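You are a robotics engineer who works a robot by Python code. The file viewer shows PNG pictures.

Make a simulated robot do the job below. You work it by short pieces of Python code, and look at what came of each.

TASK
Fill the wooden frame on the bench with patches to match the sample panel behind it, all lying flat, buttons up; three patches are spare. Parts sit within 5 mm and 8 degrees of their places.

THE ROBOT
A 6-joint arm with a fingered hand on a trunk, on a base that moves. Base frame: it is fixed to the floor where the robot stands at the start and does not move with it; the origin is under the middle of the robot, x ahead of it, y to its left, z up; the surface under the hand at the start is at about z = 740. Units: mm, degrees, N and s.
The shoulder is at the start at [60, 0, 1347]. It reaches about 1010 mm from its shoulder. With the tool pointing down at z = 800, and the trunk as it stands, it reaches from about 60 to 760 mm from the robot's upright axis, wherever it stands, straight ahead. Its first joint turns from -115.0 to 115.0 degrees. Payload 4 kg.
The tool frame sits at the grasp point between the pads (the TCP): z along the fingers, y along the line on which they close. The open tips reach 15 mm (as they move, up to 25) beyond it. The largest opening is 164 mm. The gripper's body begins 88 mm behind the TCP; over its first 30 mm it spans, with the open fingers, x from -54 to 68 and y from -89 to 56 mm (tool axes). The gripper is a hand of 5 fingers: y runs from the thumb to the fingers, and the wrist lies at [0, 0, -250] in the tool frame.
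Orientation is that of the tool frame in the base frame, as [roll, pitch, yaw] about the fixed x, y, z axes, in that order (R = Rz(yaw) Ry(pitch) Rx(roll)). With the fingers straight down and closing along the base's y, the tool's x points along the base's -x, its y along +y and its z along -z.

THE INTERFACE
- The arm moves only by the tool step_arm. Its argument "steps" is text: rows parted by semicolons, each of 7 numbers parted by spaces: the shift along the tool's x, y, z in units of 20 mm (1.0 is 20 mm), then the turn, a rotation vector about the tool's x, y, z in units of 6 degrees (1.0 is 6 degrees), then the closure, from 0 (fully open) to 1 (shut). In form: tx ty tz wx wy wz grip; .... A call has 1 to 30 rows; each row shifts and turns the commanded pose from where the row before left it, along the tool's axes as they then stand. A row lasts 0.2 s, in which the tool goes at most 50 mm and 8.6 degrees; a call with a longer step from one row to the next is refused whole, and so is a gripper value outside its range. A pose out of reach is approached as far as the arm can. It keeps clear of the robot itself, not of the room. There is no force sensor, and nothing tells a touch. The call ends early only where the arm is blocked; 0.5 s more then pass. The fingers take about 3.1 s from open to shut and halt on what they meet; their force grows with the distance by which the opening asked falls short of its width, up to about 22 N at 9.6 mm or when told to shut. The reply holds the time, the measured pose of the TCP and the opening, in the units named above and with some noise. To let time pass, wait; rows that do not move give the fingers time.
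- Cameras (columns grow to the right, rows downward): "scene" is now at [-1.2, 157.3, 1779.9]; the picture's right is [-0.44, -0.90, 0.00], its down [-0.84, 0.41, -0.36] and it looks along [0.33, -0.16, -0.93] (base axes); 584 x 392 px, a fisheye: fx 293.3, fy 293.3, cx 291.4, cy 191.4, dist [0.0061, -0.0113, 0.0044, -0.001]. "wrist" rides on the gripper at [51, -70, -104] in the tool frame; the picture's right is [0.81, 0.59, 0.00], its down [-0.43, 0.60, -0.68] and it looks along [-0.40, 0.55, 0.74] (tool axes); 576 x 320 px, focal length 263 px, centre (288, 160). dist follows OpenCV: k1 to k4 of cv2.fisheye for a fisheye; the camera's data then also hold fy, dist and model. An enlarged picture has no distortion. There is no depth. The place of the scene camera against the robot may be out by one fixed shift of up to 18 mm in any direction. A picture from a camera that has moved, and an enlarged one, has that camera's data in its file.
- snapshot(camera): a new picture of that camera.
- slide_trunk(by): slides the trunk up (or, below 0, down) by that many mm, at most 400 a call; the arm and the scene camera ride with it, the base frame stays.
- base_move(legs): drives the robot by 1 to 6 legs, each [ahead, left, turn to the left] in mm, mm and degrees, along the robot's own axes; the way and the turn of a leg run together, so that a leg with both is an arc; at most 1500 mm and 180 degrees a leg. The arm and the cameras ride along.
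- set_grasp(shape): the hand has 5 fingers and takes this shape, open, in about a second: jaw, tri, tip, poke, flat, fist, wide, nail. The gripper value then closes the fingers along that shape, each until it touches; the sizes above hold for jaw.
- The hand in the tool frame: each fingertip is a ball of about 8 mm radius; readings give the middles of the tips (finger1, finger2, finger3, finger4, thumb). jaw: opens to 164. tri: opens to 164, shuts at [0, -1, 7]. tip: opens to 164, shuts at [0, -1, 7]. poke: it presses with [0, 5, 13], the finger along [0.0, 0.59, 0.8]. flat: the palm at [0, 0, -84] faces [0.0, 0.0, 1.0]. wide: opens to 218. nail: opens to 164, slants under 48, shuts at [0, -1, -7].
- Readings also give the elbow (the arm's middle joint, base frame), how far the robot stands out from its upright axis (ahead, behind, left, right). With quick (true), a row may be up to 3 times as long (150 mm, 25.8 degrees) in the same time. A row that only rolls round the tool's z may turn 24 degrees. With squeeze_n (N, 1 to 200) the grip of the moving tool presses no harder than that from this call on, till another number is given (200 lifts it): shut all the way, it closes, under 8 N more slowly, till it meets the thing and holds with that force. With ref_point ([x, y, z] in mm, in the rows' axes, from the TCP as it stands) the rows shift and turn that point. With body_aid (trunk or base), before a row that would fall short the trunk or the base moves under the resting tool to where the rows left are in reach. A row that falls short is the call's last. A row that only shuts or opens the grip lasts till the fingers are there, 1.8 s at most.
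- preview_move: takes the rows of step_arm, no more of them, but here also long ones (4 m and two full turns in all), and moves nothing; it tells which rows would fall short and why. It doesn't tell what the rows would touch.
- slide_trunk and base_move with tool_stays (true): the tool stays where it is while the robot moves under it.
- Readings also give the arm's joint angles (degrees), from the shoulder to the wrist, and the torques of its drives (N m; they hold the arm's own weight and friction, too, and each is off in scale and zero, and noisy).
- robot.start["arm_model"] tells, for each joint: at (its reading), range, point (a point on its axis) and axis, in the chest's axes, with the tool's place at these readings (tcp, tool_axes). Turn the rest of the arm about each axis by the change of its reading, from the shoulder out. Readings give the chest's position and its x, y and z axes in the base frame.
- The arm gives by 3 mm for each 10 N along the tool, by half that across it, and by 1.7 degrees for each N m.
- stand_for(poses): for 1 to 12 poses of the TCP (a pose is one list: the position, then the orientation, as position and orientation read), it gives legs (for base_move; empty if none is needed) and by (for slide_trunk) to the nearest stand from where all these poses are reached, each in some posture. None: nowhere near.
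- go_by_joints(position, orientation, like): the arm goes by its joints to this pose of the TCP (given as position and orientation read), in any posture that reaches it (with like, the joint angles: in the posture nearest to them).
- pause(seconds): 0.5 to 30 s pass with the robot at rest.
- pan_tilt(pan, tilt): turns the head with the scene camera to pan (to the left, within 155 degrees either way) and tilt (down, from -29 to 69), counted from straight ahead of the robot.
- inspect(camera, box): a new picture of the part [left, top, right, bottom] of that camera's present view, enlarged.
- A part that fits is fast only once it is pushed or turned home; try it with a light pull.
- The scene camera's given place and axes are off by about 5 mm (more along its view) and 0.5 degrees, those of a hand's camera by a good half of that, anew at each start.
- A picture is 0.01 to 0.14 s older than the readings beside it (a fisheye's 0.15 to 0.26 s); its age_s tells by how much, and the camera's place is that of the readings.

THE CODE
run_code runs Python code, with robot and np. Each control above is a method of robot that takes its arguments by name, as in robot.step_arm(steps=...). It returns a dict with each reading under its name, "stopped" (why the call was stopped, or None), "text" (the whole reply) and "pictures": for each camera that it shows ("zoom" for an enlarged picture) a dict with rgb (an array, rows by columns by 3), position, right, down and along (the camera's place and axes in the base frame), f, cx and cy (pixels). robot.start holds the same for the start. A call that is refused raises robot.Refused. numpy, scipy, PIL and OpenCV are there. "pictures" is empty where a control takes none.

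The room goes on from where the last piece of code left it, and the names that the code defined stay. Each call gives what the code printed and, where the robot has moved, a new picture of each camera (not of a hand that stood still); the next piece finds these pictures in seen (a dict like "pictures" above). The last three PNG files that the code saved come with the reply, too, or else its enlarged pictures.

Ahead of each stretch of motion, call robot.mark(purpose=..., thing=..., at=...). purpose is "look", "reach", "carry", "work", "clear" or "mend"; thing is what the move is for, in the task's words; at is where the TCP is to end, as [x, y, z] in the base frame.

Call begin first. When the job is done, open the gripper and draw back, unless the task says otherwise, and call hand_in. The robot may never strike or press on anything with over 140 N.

Request:
begin()

```text
The code runs in /workdir/runs/start0.
time: 0.0
position: [391.0, -304.2, 1171.1]
orientation: [-179.9, 0.0, 180.0]
width: 163.6
shape: jaw
fingertips: [[84.9, -28.6, 6.9], [52.6, 73.1, 7.0], [-54.0, 73.1, 7.1], [-85.1, -27.9, 7.0], [-0.1, -89.8, 7.6]]
joint angles: [42.6, 15.5, 0.0, 118.8, 0.0, 45.7, -132.6]
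joint torques: [-0.66, -15.86, -1.73, -6.82, 0.26, 0.2, 0.09]
elbow: [154.9, -90.9, 1674.7]
trunk travel left (down, up): [-875.0, 115.0]
robot x, y, heading: [0.5, 1.7, 0.3]
stands out: [488.0, 308.0, 308.0, 402.0]
chest position: [1.1, 0.3, 1346.4]
chest axes: [[1.0, 0.0, -0.0008], [0.0, 1.0, 0.0002], [0.0008, -0.0002, 1.0]]
head pan, tilt: [-25.9, 68.8]
at 0 s; pictures: scene, wrist
```

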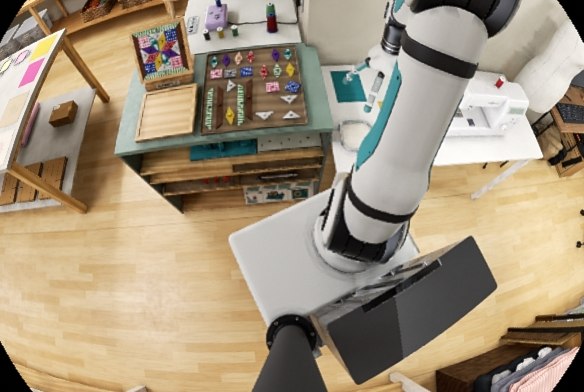

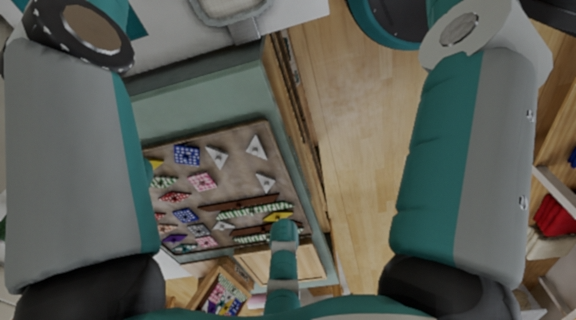

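```python
import json
print(robot.start.keys())
print(json.dumps({k:v for k,v in robot.start.items() if k not in ('pictures',)}, default=str)[:5000])
for k,v in robot.start['pictures'].items():
    print(k,{a:b for a,b in v.items() if a!='rgb'})
from PIL import Image
def save(p,name,scale=1):
    im=Image.fromarray(p['rgb'])
    if scale!=1: im=im.resize((int(im.width*scale),int(im.height*scale)),Image.LANCZOS)
    im.save(name)
r1=robot.inspect(camera='scene',box=[120,10,320,150]); print(r1['text'])
z1=r1['pictures']['zoom'];print({a:b for a,b in z1.items() if a!='rgb'},z1['rgb'].shape)
r2=robot.inspect(camera='scene',box=[125,15,205,95]); z2=r2['pictures']['zoom']
r3=robot.inspect(camera='scene',box=[195,40,315,140]); z3=r3['pictures']['zoom']
save(z1,'a.png');save(z2,'b.png');save(z3,'c.png')
```

```text
dict_keys(['stopped', 'text', 'time', 'position', 'orientation', 'width', 'shape', 'fingertips', 'joint angles', 'joint torques', 'elbow', 'trunk travel left (down, up)', 'robot x, y, heading', 'stands out', 'chest position', 'chest axes', 'head pan, tilt', 'pictures', 'arm_model'])
{"stopped": null, "text": "time: 0.0\nposition: [391.0, -304.2, 1171.1]\norientation: [-179.9, 0.0, 180.0]\nwidth: 163.6\nshape: jaw\nfingertips: [[84.9, -28.6, 6.9], [52.6, 73.1, 7.0], [-54.0, 73.1, 7.1], [-85.1, -27.9, 7.0], [-0.1, -89.8, 7.6]]\njoint angles: [42.6, 15.5, 0.0, 118.8, 0.0, 45.7, -132.6]\njoint torques: [-0.66, -15.86, -1.73, -6.82, 0.26, 0.2, 0.09]\nelbow: [154.9, -90.9, 1674.7]\ntrunk travel left (down, up): [-875.0, 115.0]\nrobot x, y, heading: [0.5, 1.7, 0.3]\nstands out: [488.0, 308.0, 308.0, 402.0]\nchest position: [1.1, 0.3, 1346.4]\nchest axes: [[1.0, 0.0, -0.0008], [0.0, 1.0, 0.0002], [0.0008, -0.0002, 1.0]]\nhead pan, tilt: [-25.9, 68.8]", "time": 0.0, "position":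 [391.0, -304.2, 1171.1], "orientation": [-179.9, 0.0, 180.0], "width": 163.6, "shape": "jaw", "fingertips": [[84.9, -28.6, 6.9], [52.6, 73.1, 7.0], [-54.0, 73.1, 7.1], [-85.1, -27.9, 7.0], [-0.1, -89.8, 7.6]], "joint angles": [42.6, 15.5, 0.0, 118.8, 0.0, 45.7, -132.6], "joint torques": [-0.66, -15.86, -1.73, -6.82, 0.26, 0.2, 0.09], "elbow": [154.9, -90.9, 1674.7], "trunk travel left (down, up)": [-875.0, 115.0], "robot x, y, heading": [0.5, 1.7, 0.3], "stands out": [488.0, 308.0, 308.0, 402.0], "chest position": [1.1, 0.3, 1346.4], "chest axes": [[1.0, 0.0, -0.0008], [0.0, 1.0, 0.0002], [0.0008, -0.0002, 1.0]], "head pan, tilt": [-25.9, 68.8], "arm_model": {"at": [42.56, 15.52, 0.0, 118.83, -0.01, 45.65, -132.56], "range": [[-112.0, 112.0], [-18.0, 155.0], [0.0, 0.0], [2.0, 147.0], [-164.0, 164.0], [-81.0, 81.0], [-172.0, 172.0]], "point": [[59.0, 0.2, -99.6], [58.9, 0.3, 0.4], [79.7, -18.9, 102.4], [155.8, -88.9, 329.9], [244.1, -169.9, 267.5], [389.0, -302.9, 75.5], [389.1, -302.9, 5.5]], "axis": [[0.0008, -0.0002, -1.0], [0.6764, 0.7365, 0.0004], [0.0, 0.0, 0.0], [0.6764, 0.7365, 0.0004], [0.5273, -0.4838, -0.6985], [0.6763, 0.7366, 0.0003], [0.0007, -0.0003, -1.0]], "slides": [false, false, false, false, false, false, false], "tcp": [389.2, -303.0, -174.5], "tool_axes": [[-1.0, 0.0, -0.0007], [0.0, 1.0, -0.0003], [0.0007, -0.0003, -1.0]]}}
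scene {'position': array([-1.2000e+00,  1.5730e+02,  1.7799e+03]), 'right': array([-4.363e-01, -8.998e-01,  2.000e-04]), 'down': array([-0.8389,  0.4067, -0.3616]), 'along': array([ 0.3253, -0.1579, -0.9323]), 'f': 293.3, 'cx': 291.4, 'cy': 191.4, 'fy': 293.3, 'dist': array([ 0.0061, -0.0113,  0.0044, -0.001 ]), 'model': 'fisheye', 'age_s': 0.187}
wrist {'position': array([ 339.3, -373.2, 1275.4]), 'right': array([-8.095e-01,  5.871e-01,  4.000e-04]), 'down': array([0.4317, 0.5948, 0.678 ]), 'along': array([ 0.3979,  0.5491, -0.7351]), 'f': 262.8, 'cx': 288.0, 'cy': 160.0, 'age_s': 0.05}
2.22 times; it has an f, cx and cy of its own
{'position': array([-1.2000e+00,  1.5730e+02,  1.7799e+03]), 'right': array([-4.363e-01, -8.998e-01,  2.000e-04]), 'down': array([-0.8389,  0.4067, -0.3616]), 'along': array([ 0.3253, -0.1579, -0.9323]), 'f': 652.0, 'cx': 510.4, 'cy': 608.4, 'age_s': 0.187} (584, 584, 3)
at 0 s; pictures: a.png, b.png, c.png
```

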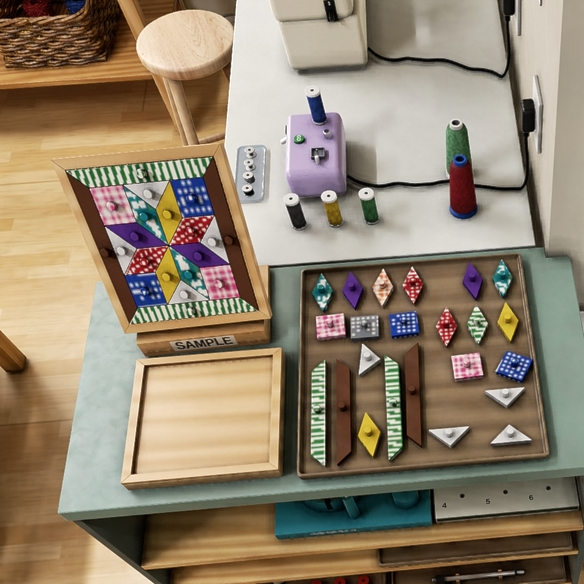

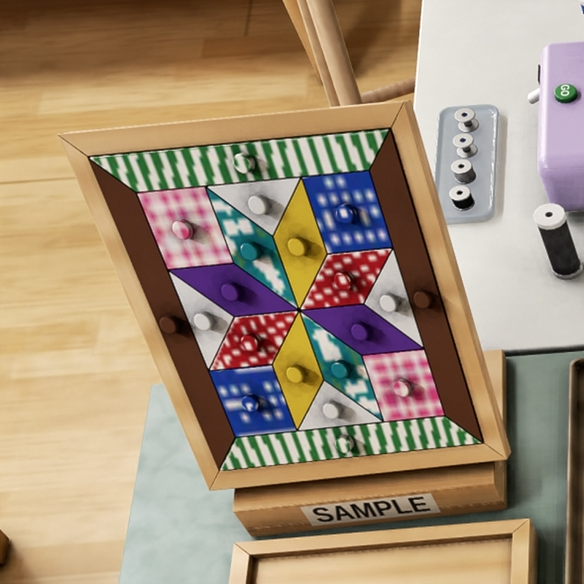

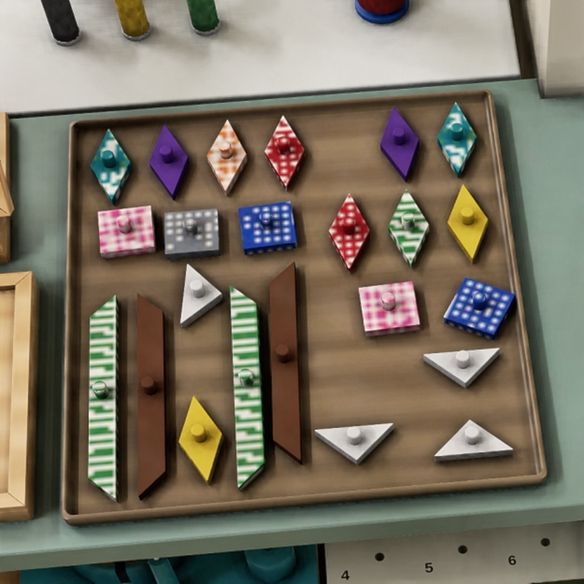

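```python
import cv2, pickle
from scipy.spatial.transform import Rotation as Rot
def ray(p,u,v):
    x=(u-p['cx'])/p['f']; y=(v-p['cy'])/p.get('fy',p['f'])
    if p.get('model')=='fisheye':
        q=cv2.fisheye.undistortPoints(np.array([[[u,v]]],float),np.array([[p['f'],0,p['cx']],[0,p['fy'],p['cy']],[0,0,1]]),np.array(p['dist'],float))[0,0]
        x,y=q
    d=np.array(p['along'])+x*np.array(p['right'])+y*np.array(p['down'])
    return np.array(p['position'],float),d/np.linalg.norm(d)
def onz(p,u,v,z):
    o,d=ray(p,u,v); return o+d*(z-o[2])/d[2]
def proj(p,X):
    X=np.atleast_2d(X)-np.array(p['position'])
    a=X@np.array(p['along']); x=X@np.array(p['right'])/a; y=X@np.array(p['down'])/a
    if p.get('model')=='fisheye':
        r=np.hypot(x,y); th=np.arctan(r); k=p['dist']
        td=th*(1+k[0]*th**2+k[1]*th**4+k[2]*th**6+k[3]*th**8); s=td/np.maximum(r,1e-9); x=x*s;y=y*s
    return np.stack([p['cx']+p['f']*x,p['cy']+p.get('fy',p['f'])*y],-1)
def tri(obs):
    A=np.zeros((3,3));b=np.zeros(3);rs=[]
    for p,u,v in obs:
        o,d=ray(p,u,v);M=np.eye(3)-np.outer(d,d);A+=M;b+=M@o;rs.append((o,M))
    X=np.linalg.solve(A,b)
    return X,[round(float(np.linalg.norm(M@(X-o))),1) for o,M in rs]
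w1=robot.inspect(camera='wrist',box=[140,110,340,310])['pictures']['zoom']
w2=robot.inspect(camera='wrist',box=[160,115,290,205])['pictures']['zoom']
w3=robot.inspect(camera='wrist',box=[190,190,340,320])['pictures']['zoom']
save(w1,'a.png',1.5);save(w2,'b.png',1.5);save(w3,'c.png',1.5)
print(w1['rgb'].shape,w2['rgb'].shape,w3['rgb'].shape)
for u,v in [(60,513),(584,470),(123,487),(284,470),(286,348),(135,358),(298,477),(550,456),(524,254),(302,268)]:
    print(u,v,onz(z1,u,v,740).round())
```

```text
(320, 576, 3) (320, 576, 3) (320, 576, 3)
60 513 [885. 635. 740.]
584 470 [ 551. -263.  740.]
123 487 [889. 519. 740.]
284 470 [795. 240. 740.]
286 348 [1068.  143.  740.]
135 358 [1176.  425.  740.]
298 477 [769. 222. 740.]
550 456 [ 606. -220.  740.]
524 254 [1090. -405.  740.]
302 268 [1261.   42.  740.]
at 0 s; pictures: a.png, b.png, c.png
```

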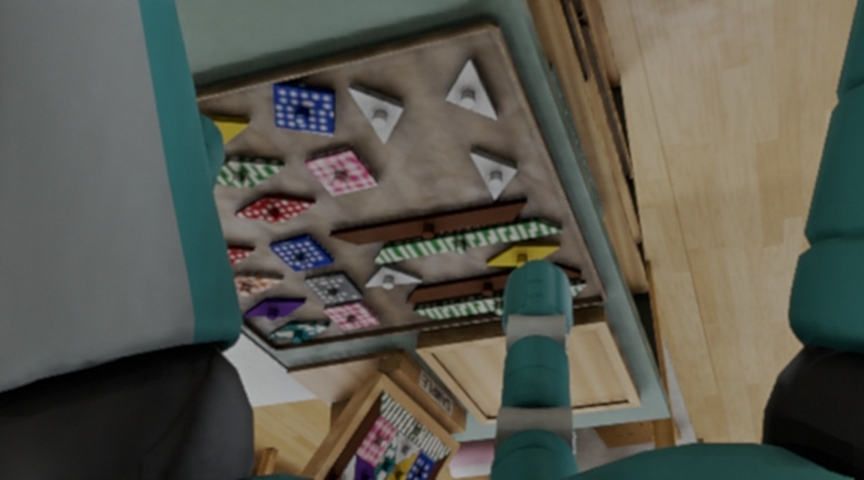

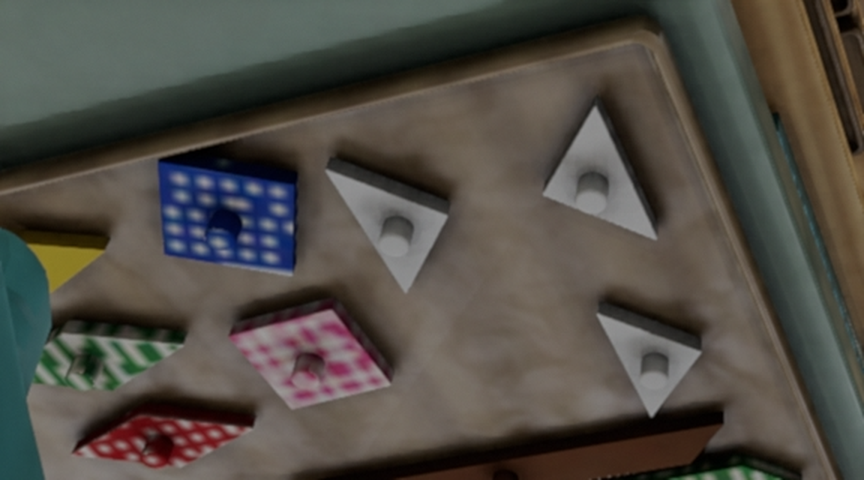

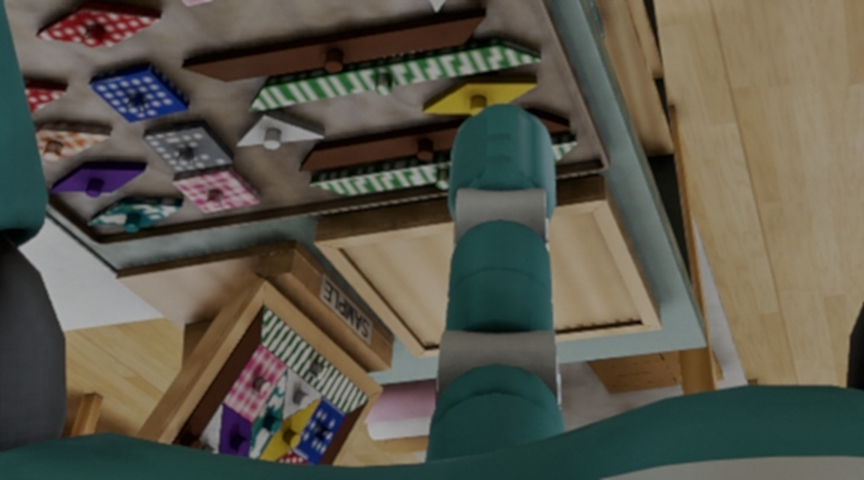

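```python
for a,b in [((472,433),(591,199)),((354,434),(654,376)),((462,357),(396,242)),((389,299),(308,376)),((481,297),(222,229)),((513,453),(596,103)),((435,459),(657,239)),((315,430),(653,417)),((423,356),(406,292))]:
    print(tri([(z3,*a),(w2,b[0]/1.5,b[1]/1.5)]))
```

```text
(array([ 596.50554393, -132.27381567,  878.22856596]), [0.6, 0.6])
(array([640.52682193, -40.61669379, 877.48876547]), [0.5, 0.5])
(array([ 672.81567426, -159.46219702,  877.67578639]), [1.0, 1.0])
(array([ 758.63411262, -127.63034257,  878.84129923]), [1.0, 1.0])
(array([ 723.82929644, -203.26347537,  877.57097705]), [2.3, 2.3])
(array([ 571.49512232, -159.25980466,  865.95812184]), [0.2, 0.2])
(array([594.40261489, -95.26881855, 867.9767201 ]), [0.5, 0.5])
(array([664.05665401, -13.36815535, 870.09609865]), [0.8, 0.8])
(array([ 697.35857326, -132.24401083,  867.71387222]), [0.3, 0.3])
at 0 s; pictures: none, as the robot has not moved
```

```python
from PIL import ImageDraw
def ortho(p,z,c,ang,w,h,s=2.0):
    # image up = direction ang (deg), right = ang-90
    a=np.radians(ang);up=np.array([np.cos(a),np.sin(a)]);rt=np.array([np.sin(a),-np.cos(a)])
    jj,ii=np.meshgrid(np.arange(int(w*s)),np.arange(int(h*s)))
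    XY=np.array(c)[None,None,:2]+((jj/s-w/2)[...,None])*rt+((h/2-ii/s)[...,None])*up
    X=np.concatenate([XY,np.full(XY.shape[:2]+(1,),z)],-1).reshape(-1,3)
    uv=proj(p,X).reshape(XY.shape).astype(np.float32)
    return cv2.remap(p['rgb'],uv[...,0],uv[...,1],cv2.INTER_CUBIC)
for u,v in [(60,513),(584,470),(123,487),(284,470),(286,348),(135,358),(298,477),(550,456),(524,254),(302,268)]:
    print(u,v,onz(z1,u,v,865).round())
im=ortho(z1,867,(800,50),0,1200,900,0.9)
Image.fromarray(im).save('a.png')
s0=robot.start['pictures']['scene']
im=ortho(s0,0,(500,0),0,3000,3000,0.3)
Image.fromarray(im).save('b.png')
save(s0,'c.png',2)
```

```text
60 513 [778. 578. 865.]
584 470 [ 484. -213.  865.]
123 487 [782. 476. 865.]
284 470 [699. 230. 865.]
286 348 [940. 145. 865.]
135 358 [1035.  392.  865.]
298 477 [676. 214. 865.]
550 456 [ 533. -175.  865.]
524 254 [ 959. -337.  865.]
302 268 [1110.   56.  865.]
at 0 s; pictures: a.png, b.png, c.png
```

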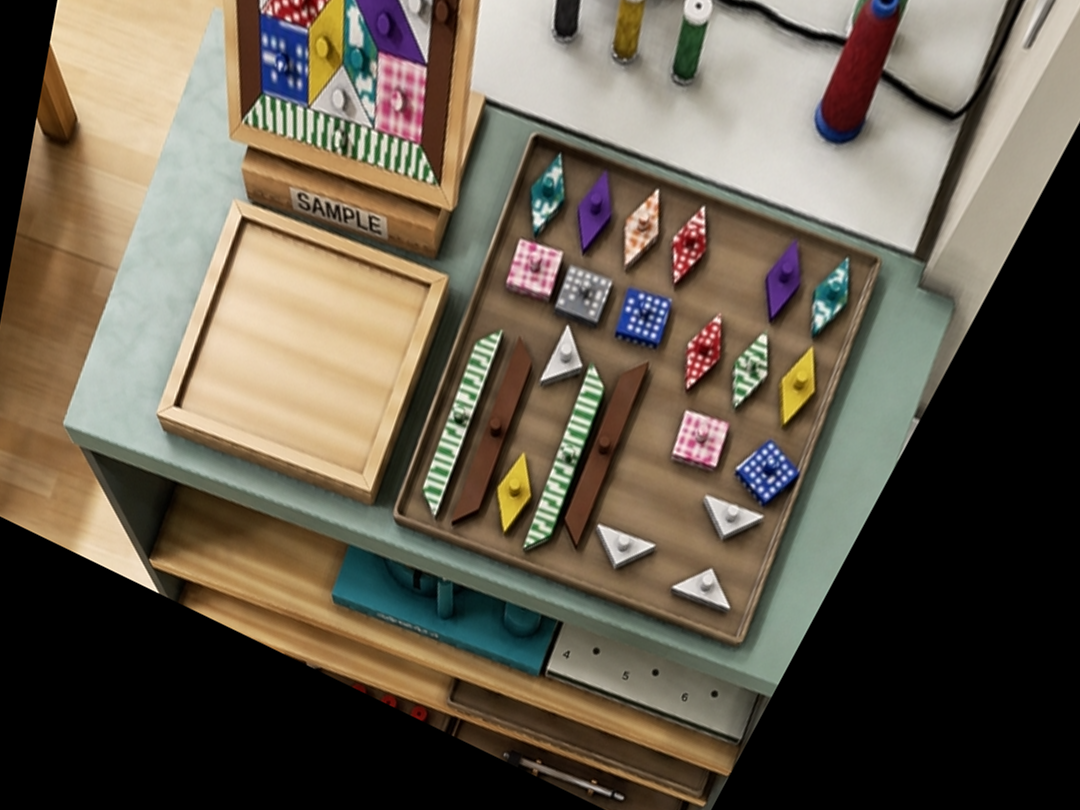

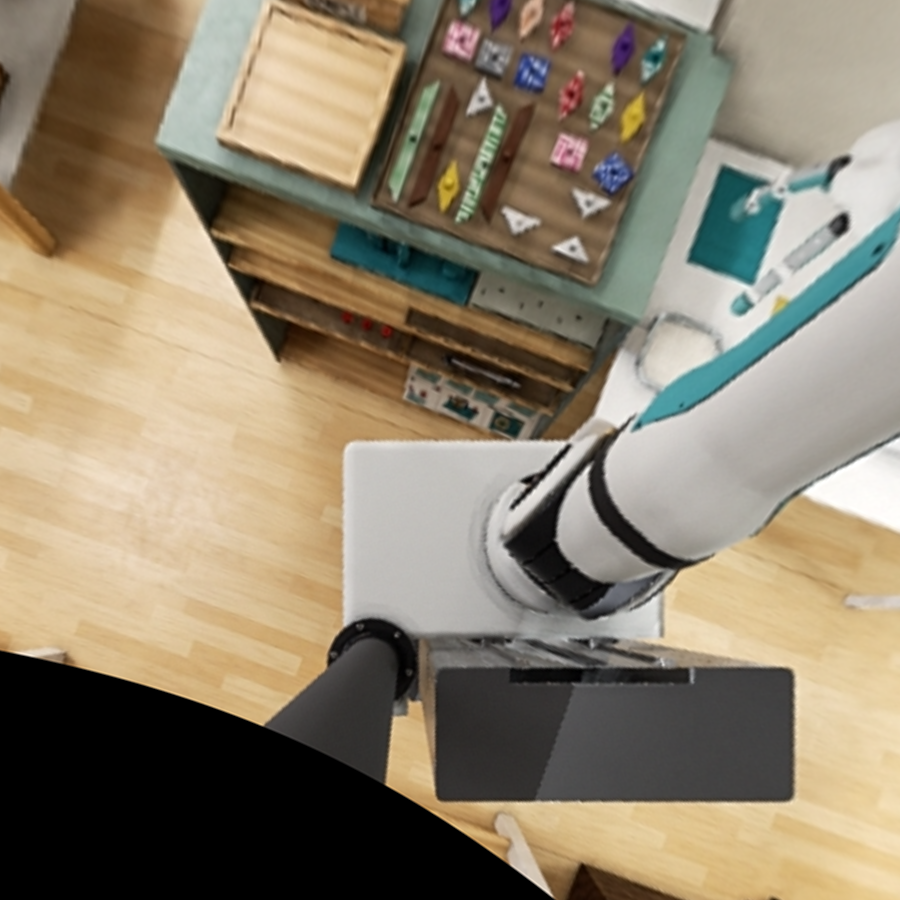

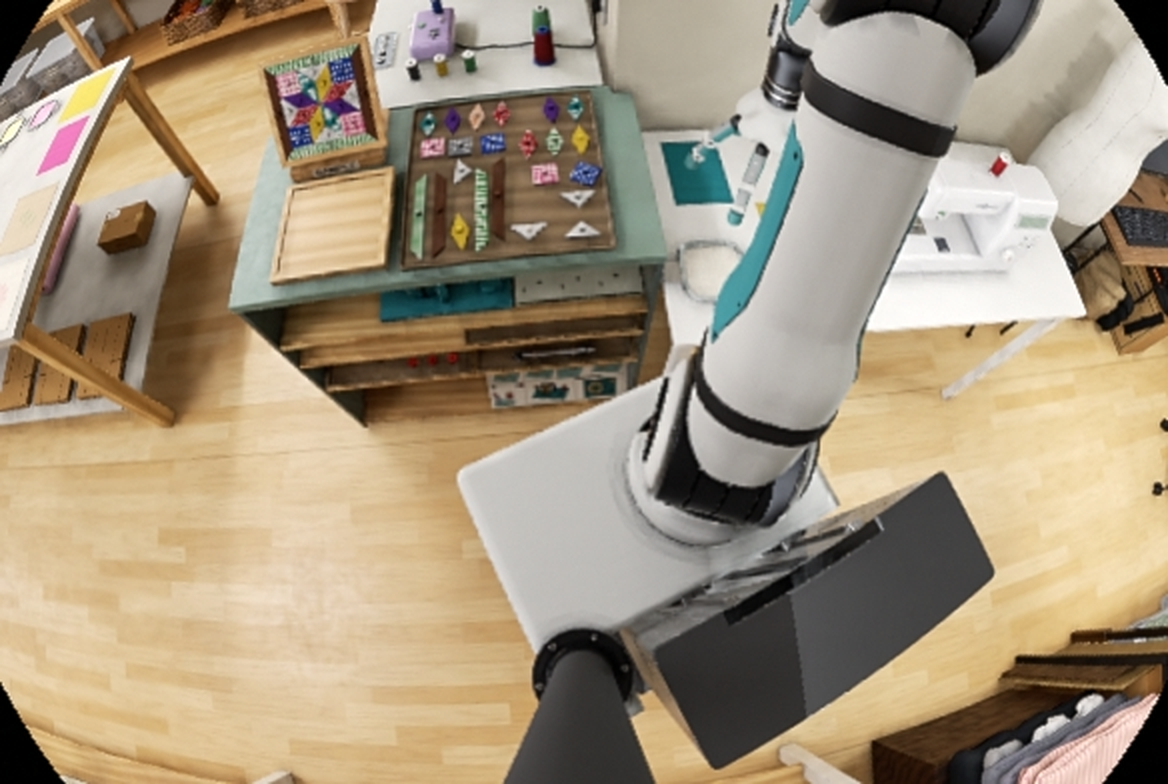

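```python
A=np.radians(-20.3);U=np.array([np.cos(A),np.sin(A)]);V=np.array([-np.sin(A),np.cos(A)])
uv=lambda X:(round(X[:2]@U,1),round(X[:2]@V,1),round(X[2],1))
X,r=tri([(z1,59,513),(w3,705/1.5,344/1.5)]);print('bench corner',X,r,uv(X))
for q in [(527,0),(580,160),(668,418)]:
    print(uv(onz(w1,q[0]/1.5,q[1]/1.5,855)))
for q in [(59,513),(300,497),(580,475)]:
    print(uv(onz(z1,*q,855)))
print('foot',uv(onz(s0,365/2,426/2,0)))
print('frame corners',tri([(z1,123,483),(w3,660/1.5,328/1.5)]),tri([(z1,284,470),(w3,606/1.5,199/1.5)]),tri([(z1,285,348),(w3,316/1.5,245/1.5)]))
za=robot.inspect(camera='scene',box=[160,120,360,230])['pictures']['zoom']
wa=robot.inspect(camera='wrist',box=[240,0,480,130])['pictures']['zoom']
save(za,'a.png',1.5);save(wa,'b.png',1.5)
Z0=[robot.inspect(camera='scene',box=b)['pictures']['zoom'] for b in ([130,18,195,88],[130,80,200,145],[200,45,260,100],[250,40,310,100],[200,80,260,138],[250,80,310,130])]
save(Z0[0],'c.png',1.5)
```

```text
bench corner [790.97530249 585.749009   850.5838176 ] [0.3, 0.3] (np.float64(538.6), np.float64(823.8), np.float64(850.6))
(np.float64(533.2), np.float64(15.7), np.float64(855.0))
(np.float64(535.9), np.float64(200.2), np.float64(855.0))
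(np.float64(541.0), np.float64(821.0), np.float64(855.0))
(np.float64(536.2), np.float64(820.8), np.float64(855.0))
(np.float64(528.3), np.float64(434.5), np.float64(855.0))
(np.float64(525.5), np.float64(-25.3), np.float64(855.0))
foot (np.float64(548.4), np.float64(813.9), np.float64(0.0))
frame corners (array([780.69523223, 470.12002836, 875.76183873]), [0.3, 0.3]) (array([688.61597252, 228.96073057, 880.75323702]), [1.3, 1.3]) (array([921.99357313, 146.71540004, 883.38537325]), [0.2, 0.2])
at 0 s; pictures: a.png, b.png, c.png
```

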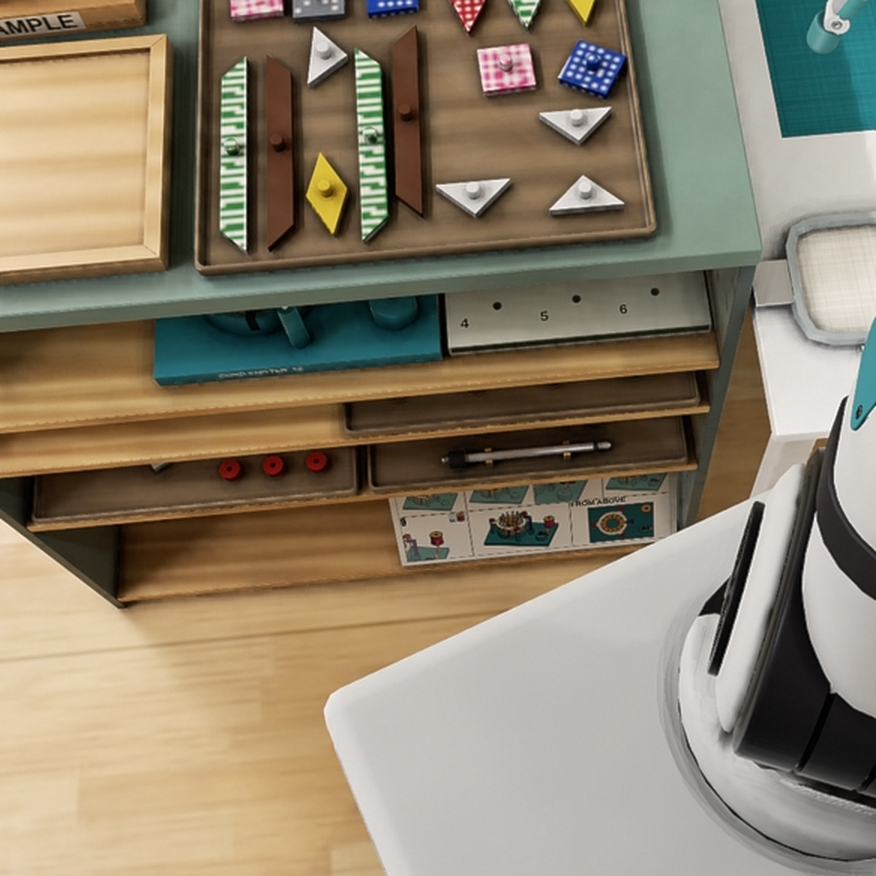

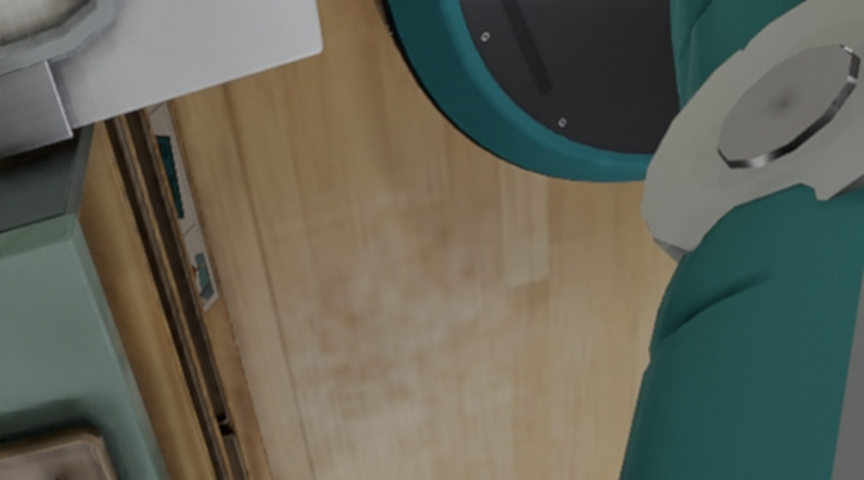

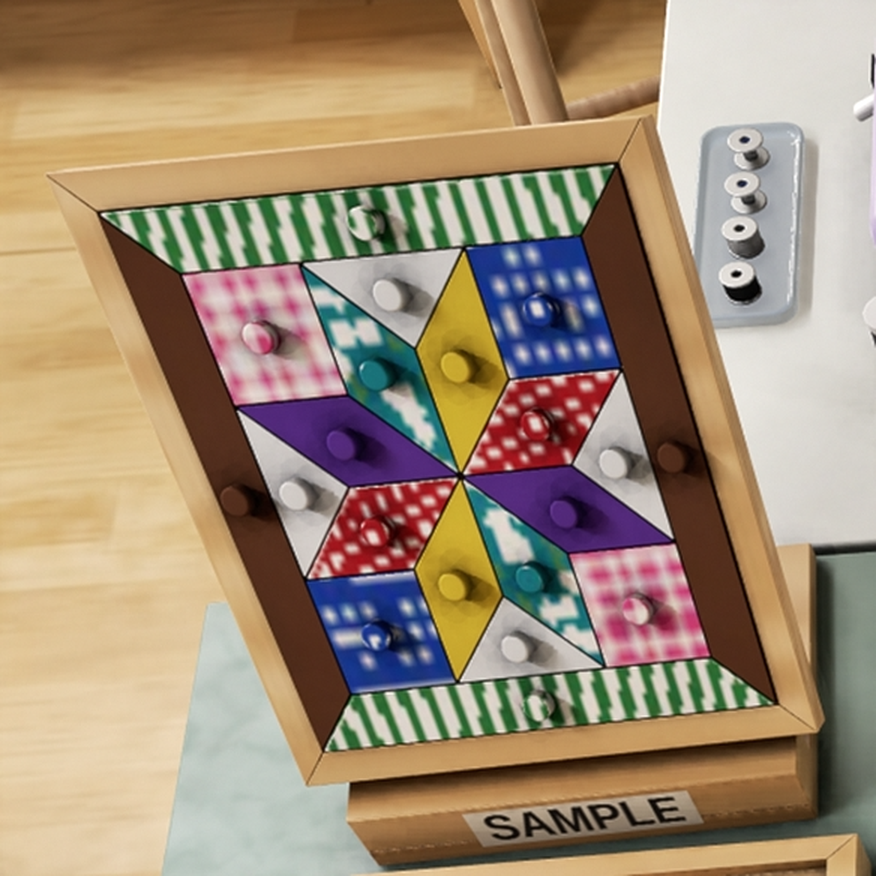

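```python
uv=lambda X:tuple(float(round(a,1)) for a in (X[:2]@U,X[:2]@V,X[2]))
X,r=tri([(za,772/1.5,435/1.5),(wa,321/1.5,50/1.5)]);print('table corner',X,r,uv(X))
print(uv(onz(wa,321/1.5,50/1.5,740)))
for q in [(385,10),(440,110),(520,166),(600,181)]:
    print([ (np.hypot(*onz(wa,q[0]/1.5,q[1]/1.5,z)[:2]).round()) for z in (0,100,200,300)])
# sample panel pose
p=Z0[0]
ip=np.array([(47,175),(641,116),(812,733),(307,785)])/1.5
S=252.
op=np.array([(-1,1,0),(1,1,0),(1,-1,0),(-1,-1,0)])*S/2
K=np.array([[p['f'],0,p['cx']],[0,p['f'],p['cy']],[0,0,1]])
ok,rv,tv=cv2.solvePnP(op.astype(float),ip,K,None,flags=cv2.SOLVEPNP_IPPE)
Rc=np.array([p['right'],p['down'],p['along']]).T
P=(Rc@(cv2.Rodrigues(rv)[0]@op.T+tv)).T+p['position']
for q in P: print(uv(q))
print(tri([(p,812/1.5,733/1.5),(w3,263/1.5,281/1.5)]), uv(tri([(p,812/1.5,733/1.5),(w3,263/1.5,281/1.5)])[0]))
for q in [(123,483),(284,470),(285,348),(135,358)]: print(uv(onz(z1,*q,878)))
```

```text
table corner [ 356.7291364  -219.33946881  728.26478136] [2.4, 2.4] (410.7, -82.0, 728.3)
(409.9, -87.0, 740.0)
[np.float64(293.0), np.float64(299.0), np.float64(307.0), np.float64(318.0)]
[np.float64(316.0), np.float64(305.0), np.float64(300.0), np.float64(300.0)]
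[np.float64(345.0), np.float64(317.0), np.float64(294.0), np.float64(279.0)]
[np.float64(369.0), np.float64(327.0), np.float64(290.0), np.float64(260.0)]
(995.0, 741.1, 1107.2)
(1002.3, 489.3, 1110.2)
(871.8, 482.9, 894.7)
(864.6, 734.8, 891.7)
(array([986.06563361, 151.40568518, 894.29469843]), [0.3, 0.3]) (872.3, 484.1, 894.3)
(567.2, 710.2, 878.0)
(566.8, 454.0, 878.0)
(818.8, 459.3, 878.0)
(821.8, 718.9, 878.0)
at 0 s; pictures: none, as the robot has not moved
```

```python
goal=187*U+262*V
d=goal-np.array([0.5,1.7]);th=np.radians(-20.6)
c,s=np.cos(-th/2-np.radians(.3)),np.sin(-th/2-np.radians(.3))
leg=np.array([[c,-s],[s,c]])@d/(np.sin(th/2)/(th/2))
print(leg)
Rz=lambda a:np.array([[np.cos(a),-np.sin(a)],[np.sin(a),np.cos(a)]])
e=goal+Rz(th)@np.array([391,-304])
robot.mark(purpose='reach',thing='patches on the bench',at=[float(e[0]),float(e[1]),1041])
r=robot.base_move(legs=[[float(leg[0]),float(leg[1]),-20.6]]);print(r['text'])
```

```text
[231.88241593 223.78425647]
time: 2.0
position: [529.3, -237.3, 1170.6]
orientation: [-179.9, -0.1, 159.7]
width: 163.6
shape: jaw
fingertips: [[84.9, -28.6, 6.9], [52.6, 73.1, 7.0], [-54.0, 73.1, 7.1], [-85.1, -27.9, 7.0], [-0.1, -89.8, 7.6]]
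joint angles: [42.8, 15.3, 0.0, 119.0, 0.0, 45.7, -132.8]
joint torques: [-0.55, -16.62, -1.87, -6.84, 0.3, 0.18, 0.05]
elbow: [381.9, 42.7, 1676.7]
trunk travel left (down, up): [-875.0, 115.0]
robot x, y, heading: [267.9, 182.7, -20.2]
stands out: [488.0, 322.0, 308.0, 401.0]
chest position: [270.4, 183.1, 1346.6]
chest axes: [[0.9381, -0.3464, -0.0028], [0.3464, 0.9381, -0.0016], [0.0032, 0.0006, 1.0]]
head pan, tilt: [-25.9, 68.7]
at 2 s; pictures: scene, wrist
```

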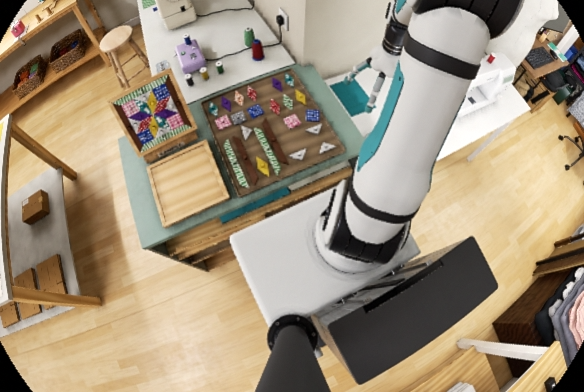

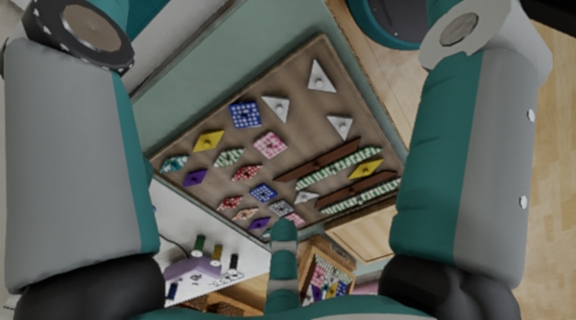

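```python
import time
def tiles(cam,box,tw,th,ov=0.15):
    l,t,r_,b=box
    nx=max(1,int(np.ceil(((r_-l)-tw*ov)/(tw*(1-ov)))));ny=max(1,int(np.ceil(((b-t)-th*ov)/(th*(1-ov)))))
    out=[]
    for y in (np.linspace(t,b-th,ny) if ny>1 else [(t+b-th)/2]):
        for x in (np.linspace(l,r_-tw,nx) if nx>1 else [(l+r_-tw)/2]):
            out.append(robot.inspect(camera=cam,box=[int(round(x)),int(round(y)),int(round(x))+tw,int(round(y))+th])['pictures']['zoom'])
    return out
t0=time.time()
S1=tiles('scene',[105,65,350,230],90,90)
print(len(S1),time.time()-t0)
W1=tiles('wrist',[145,30,410,250],108,60)
print(len(W1),time.time()-t0)
for p in S1[:4]+W1[:6]: print(p['position'],p['along'],p['right'],p['f'],p['cx'],p['cy'],p['rgb'].shape)
rr=robot.snapshot(camera='wrist');print(rr['text'],rr.keys())
R1=r
```

```text
8 12.962146043777466
15 21.878145456314087
[ 323.8  331.3 1779.6] [ 0.2483 -0.2618 -0.9326] [-0.7208 -0.6932  0.0027] 1281.5 1023.0 721.8 (584, 584, 3)
[ 323.8  331.3 1779.6] [ 0.2483 -0.2618 -0.9326] [-0.7208 -0.6932  0.0027] 1552.5 821.7 775.6 (584, 584, 3)
[ 323.8  331.3 1779.6] [ 0.2483 -0.2618 -0.9326] [-0.7208 -0.6932  0.0027] 1675.8 533.3 792.7 (584, 584, 3)
[ 323.8  331.3 1779.6] [ 0.2483 -0.2618 -0.9326] [-0.7208 -0.6932  0.0027] 1710.9 204.7 797.1 (584, 584, 3)
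[ 456.5 -285.4 1275.7] [ 0.562   0.3759 -0.7368] [-0.5546  0.832   0.0014] 1401.6 762.7 693.3 (320, 576, 3)
[ 456.5 -285.4 1275.7] [ 0.562   0.3759 -0.7368] [-0.5546  0.832   0.0014] 1401.6 341.3 693.3 (320, 576, 3)
[ 456.5 -285.4 1275.7] [ 0.562   0.3759 -0.7368] [-0.5546  0.832   0.0014] 1401.6 -74.7 693.3 (320, 576, 3)
[ 456.5 -285.4 1275.7] [ 0.562   0.3759 -0.7368] [-0.5546  0.832   0.0014] 1401.6 762.7 480.0 (320, 576, 3)
[ 456.5 -285.4 1275.7] [ 0.562   0.3759 -0.7368] [-0.5546  0.832   0.0014] 1401.6 341.3 480.0 (320, 576, 3)
[ 456.5 -285.4 1275.7] [ 0.562   0.3759 -0.7368] [-0.5546  0.832   0.0014] 1401.6 -74.7 480.0 (320, 576, 3)
taken dict_keys(['stopped', 'text', 'taken', 'pictures'])
at 2 s; pictures: 038_zoom.png, 039_zoom.png, 040_zoom.png
```

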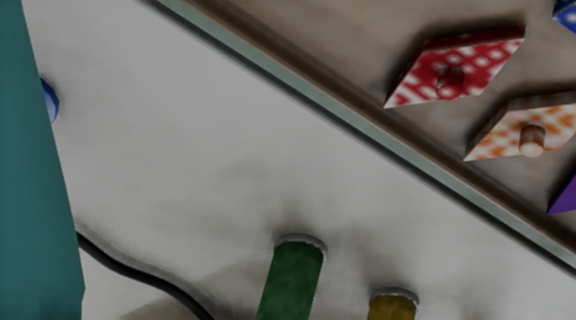

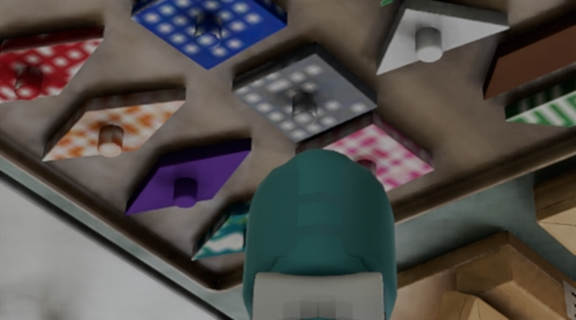

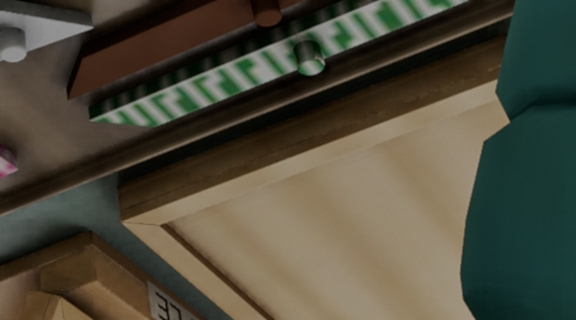

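```python
def stitch(T,f=None):
    f=f or max(p['f'] for p in T)
    ex=np.array([[(0-p['cx'])/p['f'],(0-p['cy'])/p['f'],(p['rgb'].shape[1]-p['cx'])/p['f'],(p['rgb'].shape[0]-p['cy'])/p['f']] for p in T])
    x0,y0=ex[:,0].min(),ex[:,1].min();x1,y1=ex[:,2].max(),ex[:,3].max()
    W,H=int((x1-x0)*f),int((y1-y0)*f);cx,cy=-x0*f,-y0*f
    acc=np.zeros((H,W,3),np.float32);wt=np.zeros((H,W),np.float32)
    for p in T:
        s=f/p['f'];h,w=p['rgb'].shape[:2]
        # continuous coordinates: pixel i covers [i,i+1]
        M=np.array([[s,0,cx-s*p['cx']+0.5*s-0.5],[0,s,cy-s*p['cy']+0.5*s-0.5]])
        yy,xx=np.mgrid[:h,:w];m=(np.minimum(np.minimum(xx,w-1-xx),np.minimum(yy,h-1-yy))+0.01).astype(np.float32)**2
        im=cv2.warpAffine(p['rgb'].astype(np.float32),M,(W,H),flags=cv2.INTER_CUBIC,borderMode=cv2.BORDER_REPLICATE)
        mm=cv2.warpAffine(m,M,(W,H))
        acc+=im*mm[...,None];wt+=mm
    q={k:T[0][k] for k in ('position','right','down','along')}
    q.update(f=f,cx=cx-0.5,cy=cy-0.5,rgb=np.clip(acc/np.maximum(wt,1e-6)[...,None],0,255).astype(np.uint8))
    return q
PS1=stitch(S1);PW1=stitch(W1)
robot.mark(purpose='reach',thing='patches on the bench',at=[529,-237,1041])
r=robot.slide_trunk(by=-130);print(r['text']);R2=r
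sn=robot.snapshot(camera='scene')['pictures']['scene']
w3d=lambda u,v,z:np.array([*(u*U+v*V),z])
print(proj(sn,[w3d(560,720,870),w3d(560,10,870),w3d(1020,10,870),w3d(1000,740,1110),w3d(1020,440,870)]))
save(PS1,'a.png',0.7);save(PW1,'b.png',0.8)
```

```text
time: 4.1
position: [527.3, -238.5, 1042.0]
orientation: [180.0, -0.1, 159.7]
width: 163.6
shape: jaw
fingertips: [[84.9, -28.6, 6.9], [52.6, 73.1, 7.0], [-54.0, 73.1, 7.1], [-85.1, -27.9, 7.0], [-0.1, -89.8, 7.6]]
joint angles: [42.6, 15.4, 0.0, 118.8, 0.0, 45.9, -132.6]
joint torques: [-0.79, -15.75, -1.71, -6.72, 0.25, 0.12, 0.05]
elbow: [384.1, 43.4, 1546.1]
trunk travel left (down, up): [-745.0, 245.0]
robot x, y, heading: [267.9, 182.7, -20.2]
stands out: [487.0, 322.0, 308.0, 403.0]
chest position: [267.9, 180.8, 1216.0]
chest axes: [[0.9381, -0.3464, -0.0007], [0.3464, 0.9381, 0.0002], [0.0006, -0.0005, 1.0]]
head pan, tilt: [-25.9, 68.8]
[[146.30742554 221.23463936]
 [355.35773228 129.3753087 ]
 [292.67056402  43.6788319 ]
 [ 86.85518061  77.3338955 ]
 [188.80286094  81.123299  ]]
at 4 s; pictures: scene, wrist, a.png, b.png
```

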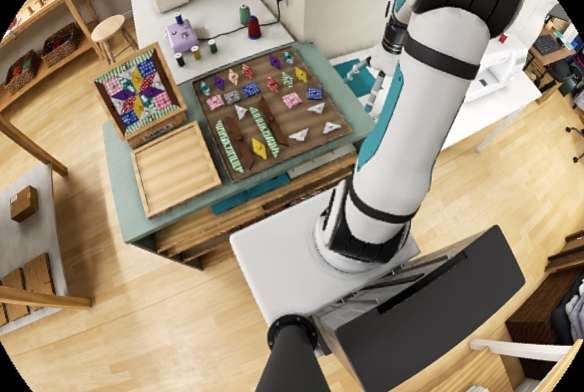

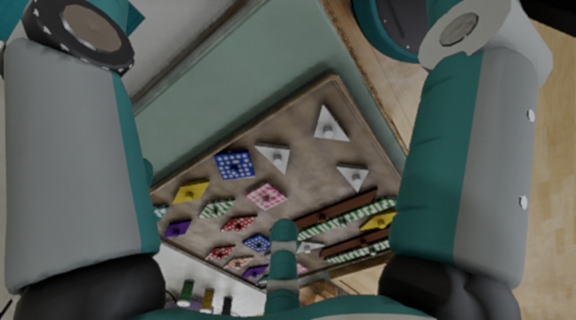

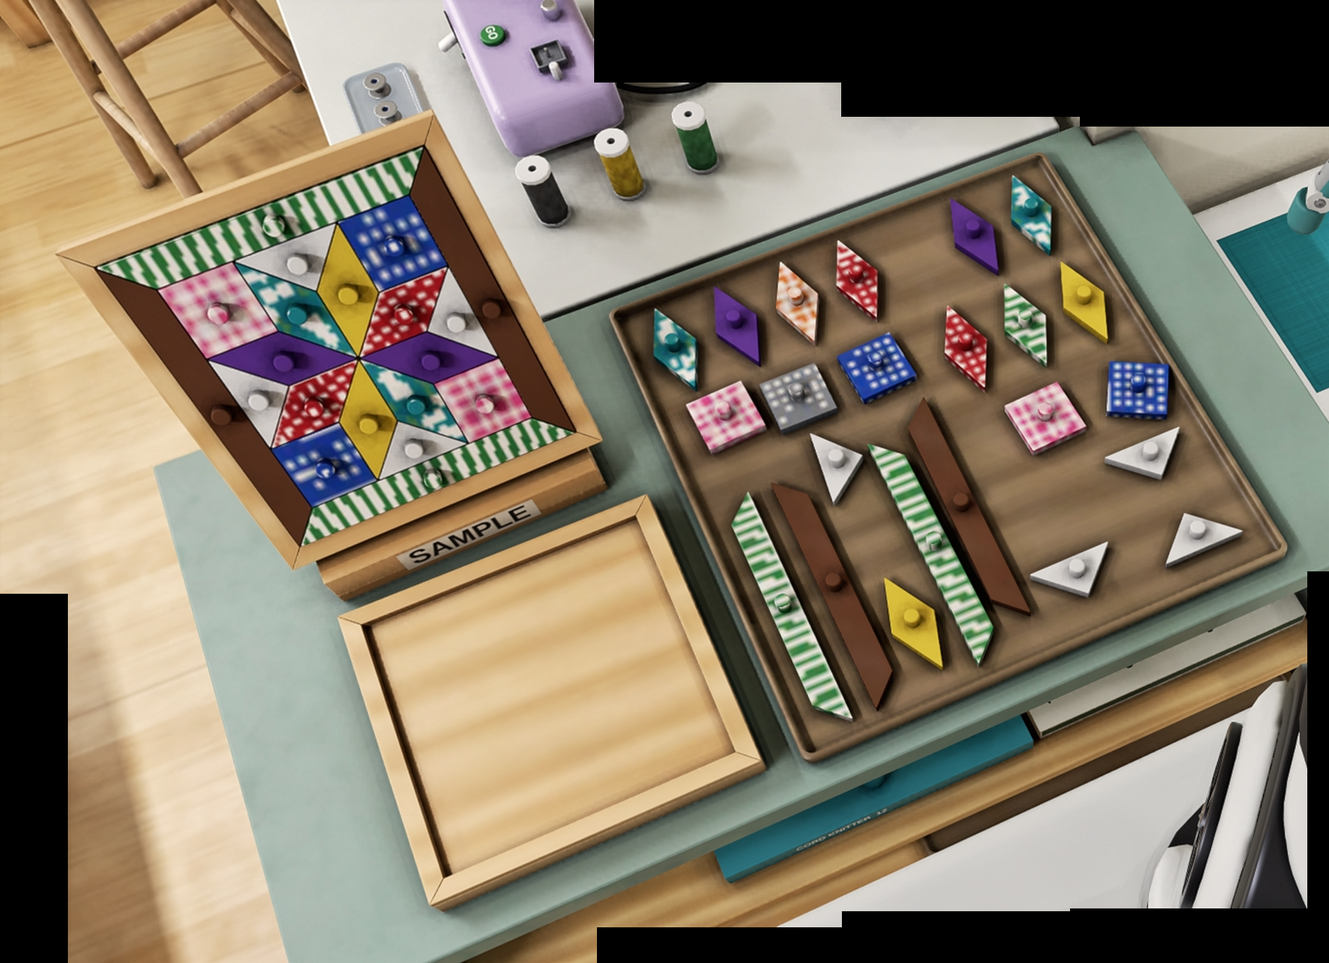

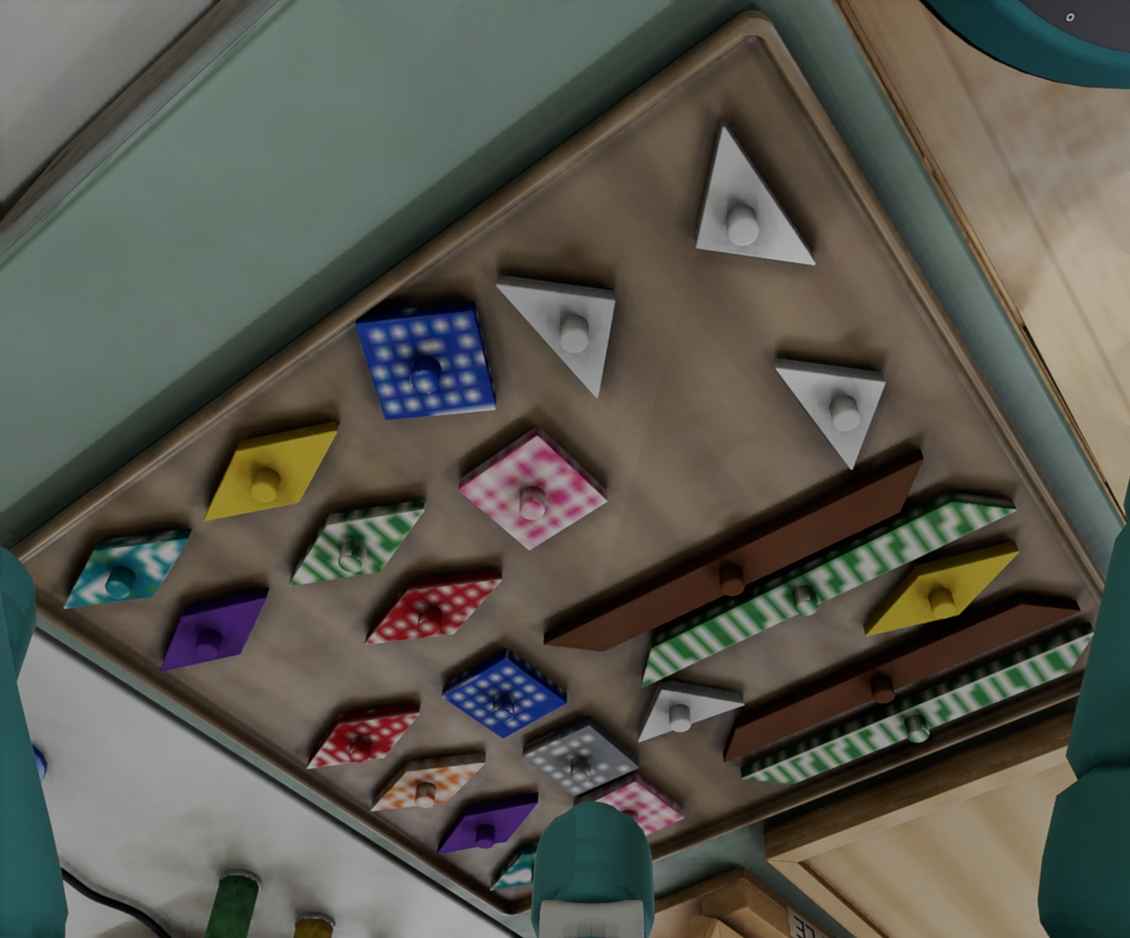

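```python
S2=tiles('scene',[80,32,365,230],84,84,0.22);PS2=stitch(S2,1760)
W2=tiles('wrist',[145,65,410,295],96,53,0.1);PW2=stitch(W2)
print(PS2['rgb'].shape,PW2['rgb'].shape,PS2['position'],PW2['position'])
def orthob(p,z,u0,u1,v0,v1,s):
    c=(u0+u1)/2*U+(v0+v1)/2*V
    return ortho(p,z,c,-20.3,v1-v0,u1-u0,s)
Image.fromarray(orthob(PS2,868,550,1020,10,450,2.5)).save('a.png')
Image.fromarray(orthob(PS2,878,550,850,440,740,3.5)).save('b.png')
save(PW2,'c.png',0.8)
pickle.dump(dict(PS1=PS1,PW1=PW1,PS2=PS2,PW2=PW2,R1=R1,R2=R2),open('views.pkl','wb'))
```

```text
(1739, 2311, 3) (1382, 1590, 3) [ 319.2  329.6 1649.6] [ 455.1 -287.7 1147.7]
at 4 s; pictures: a.png, b.png, c.png
```

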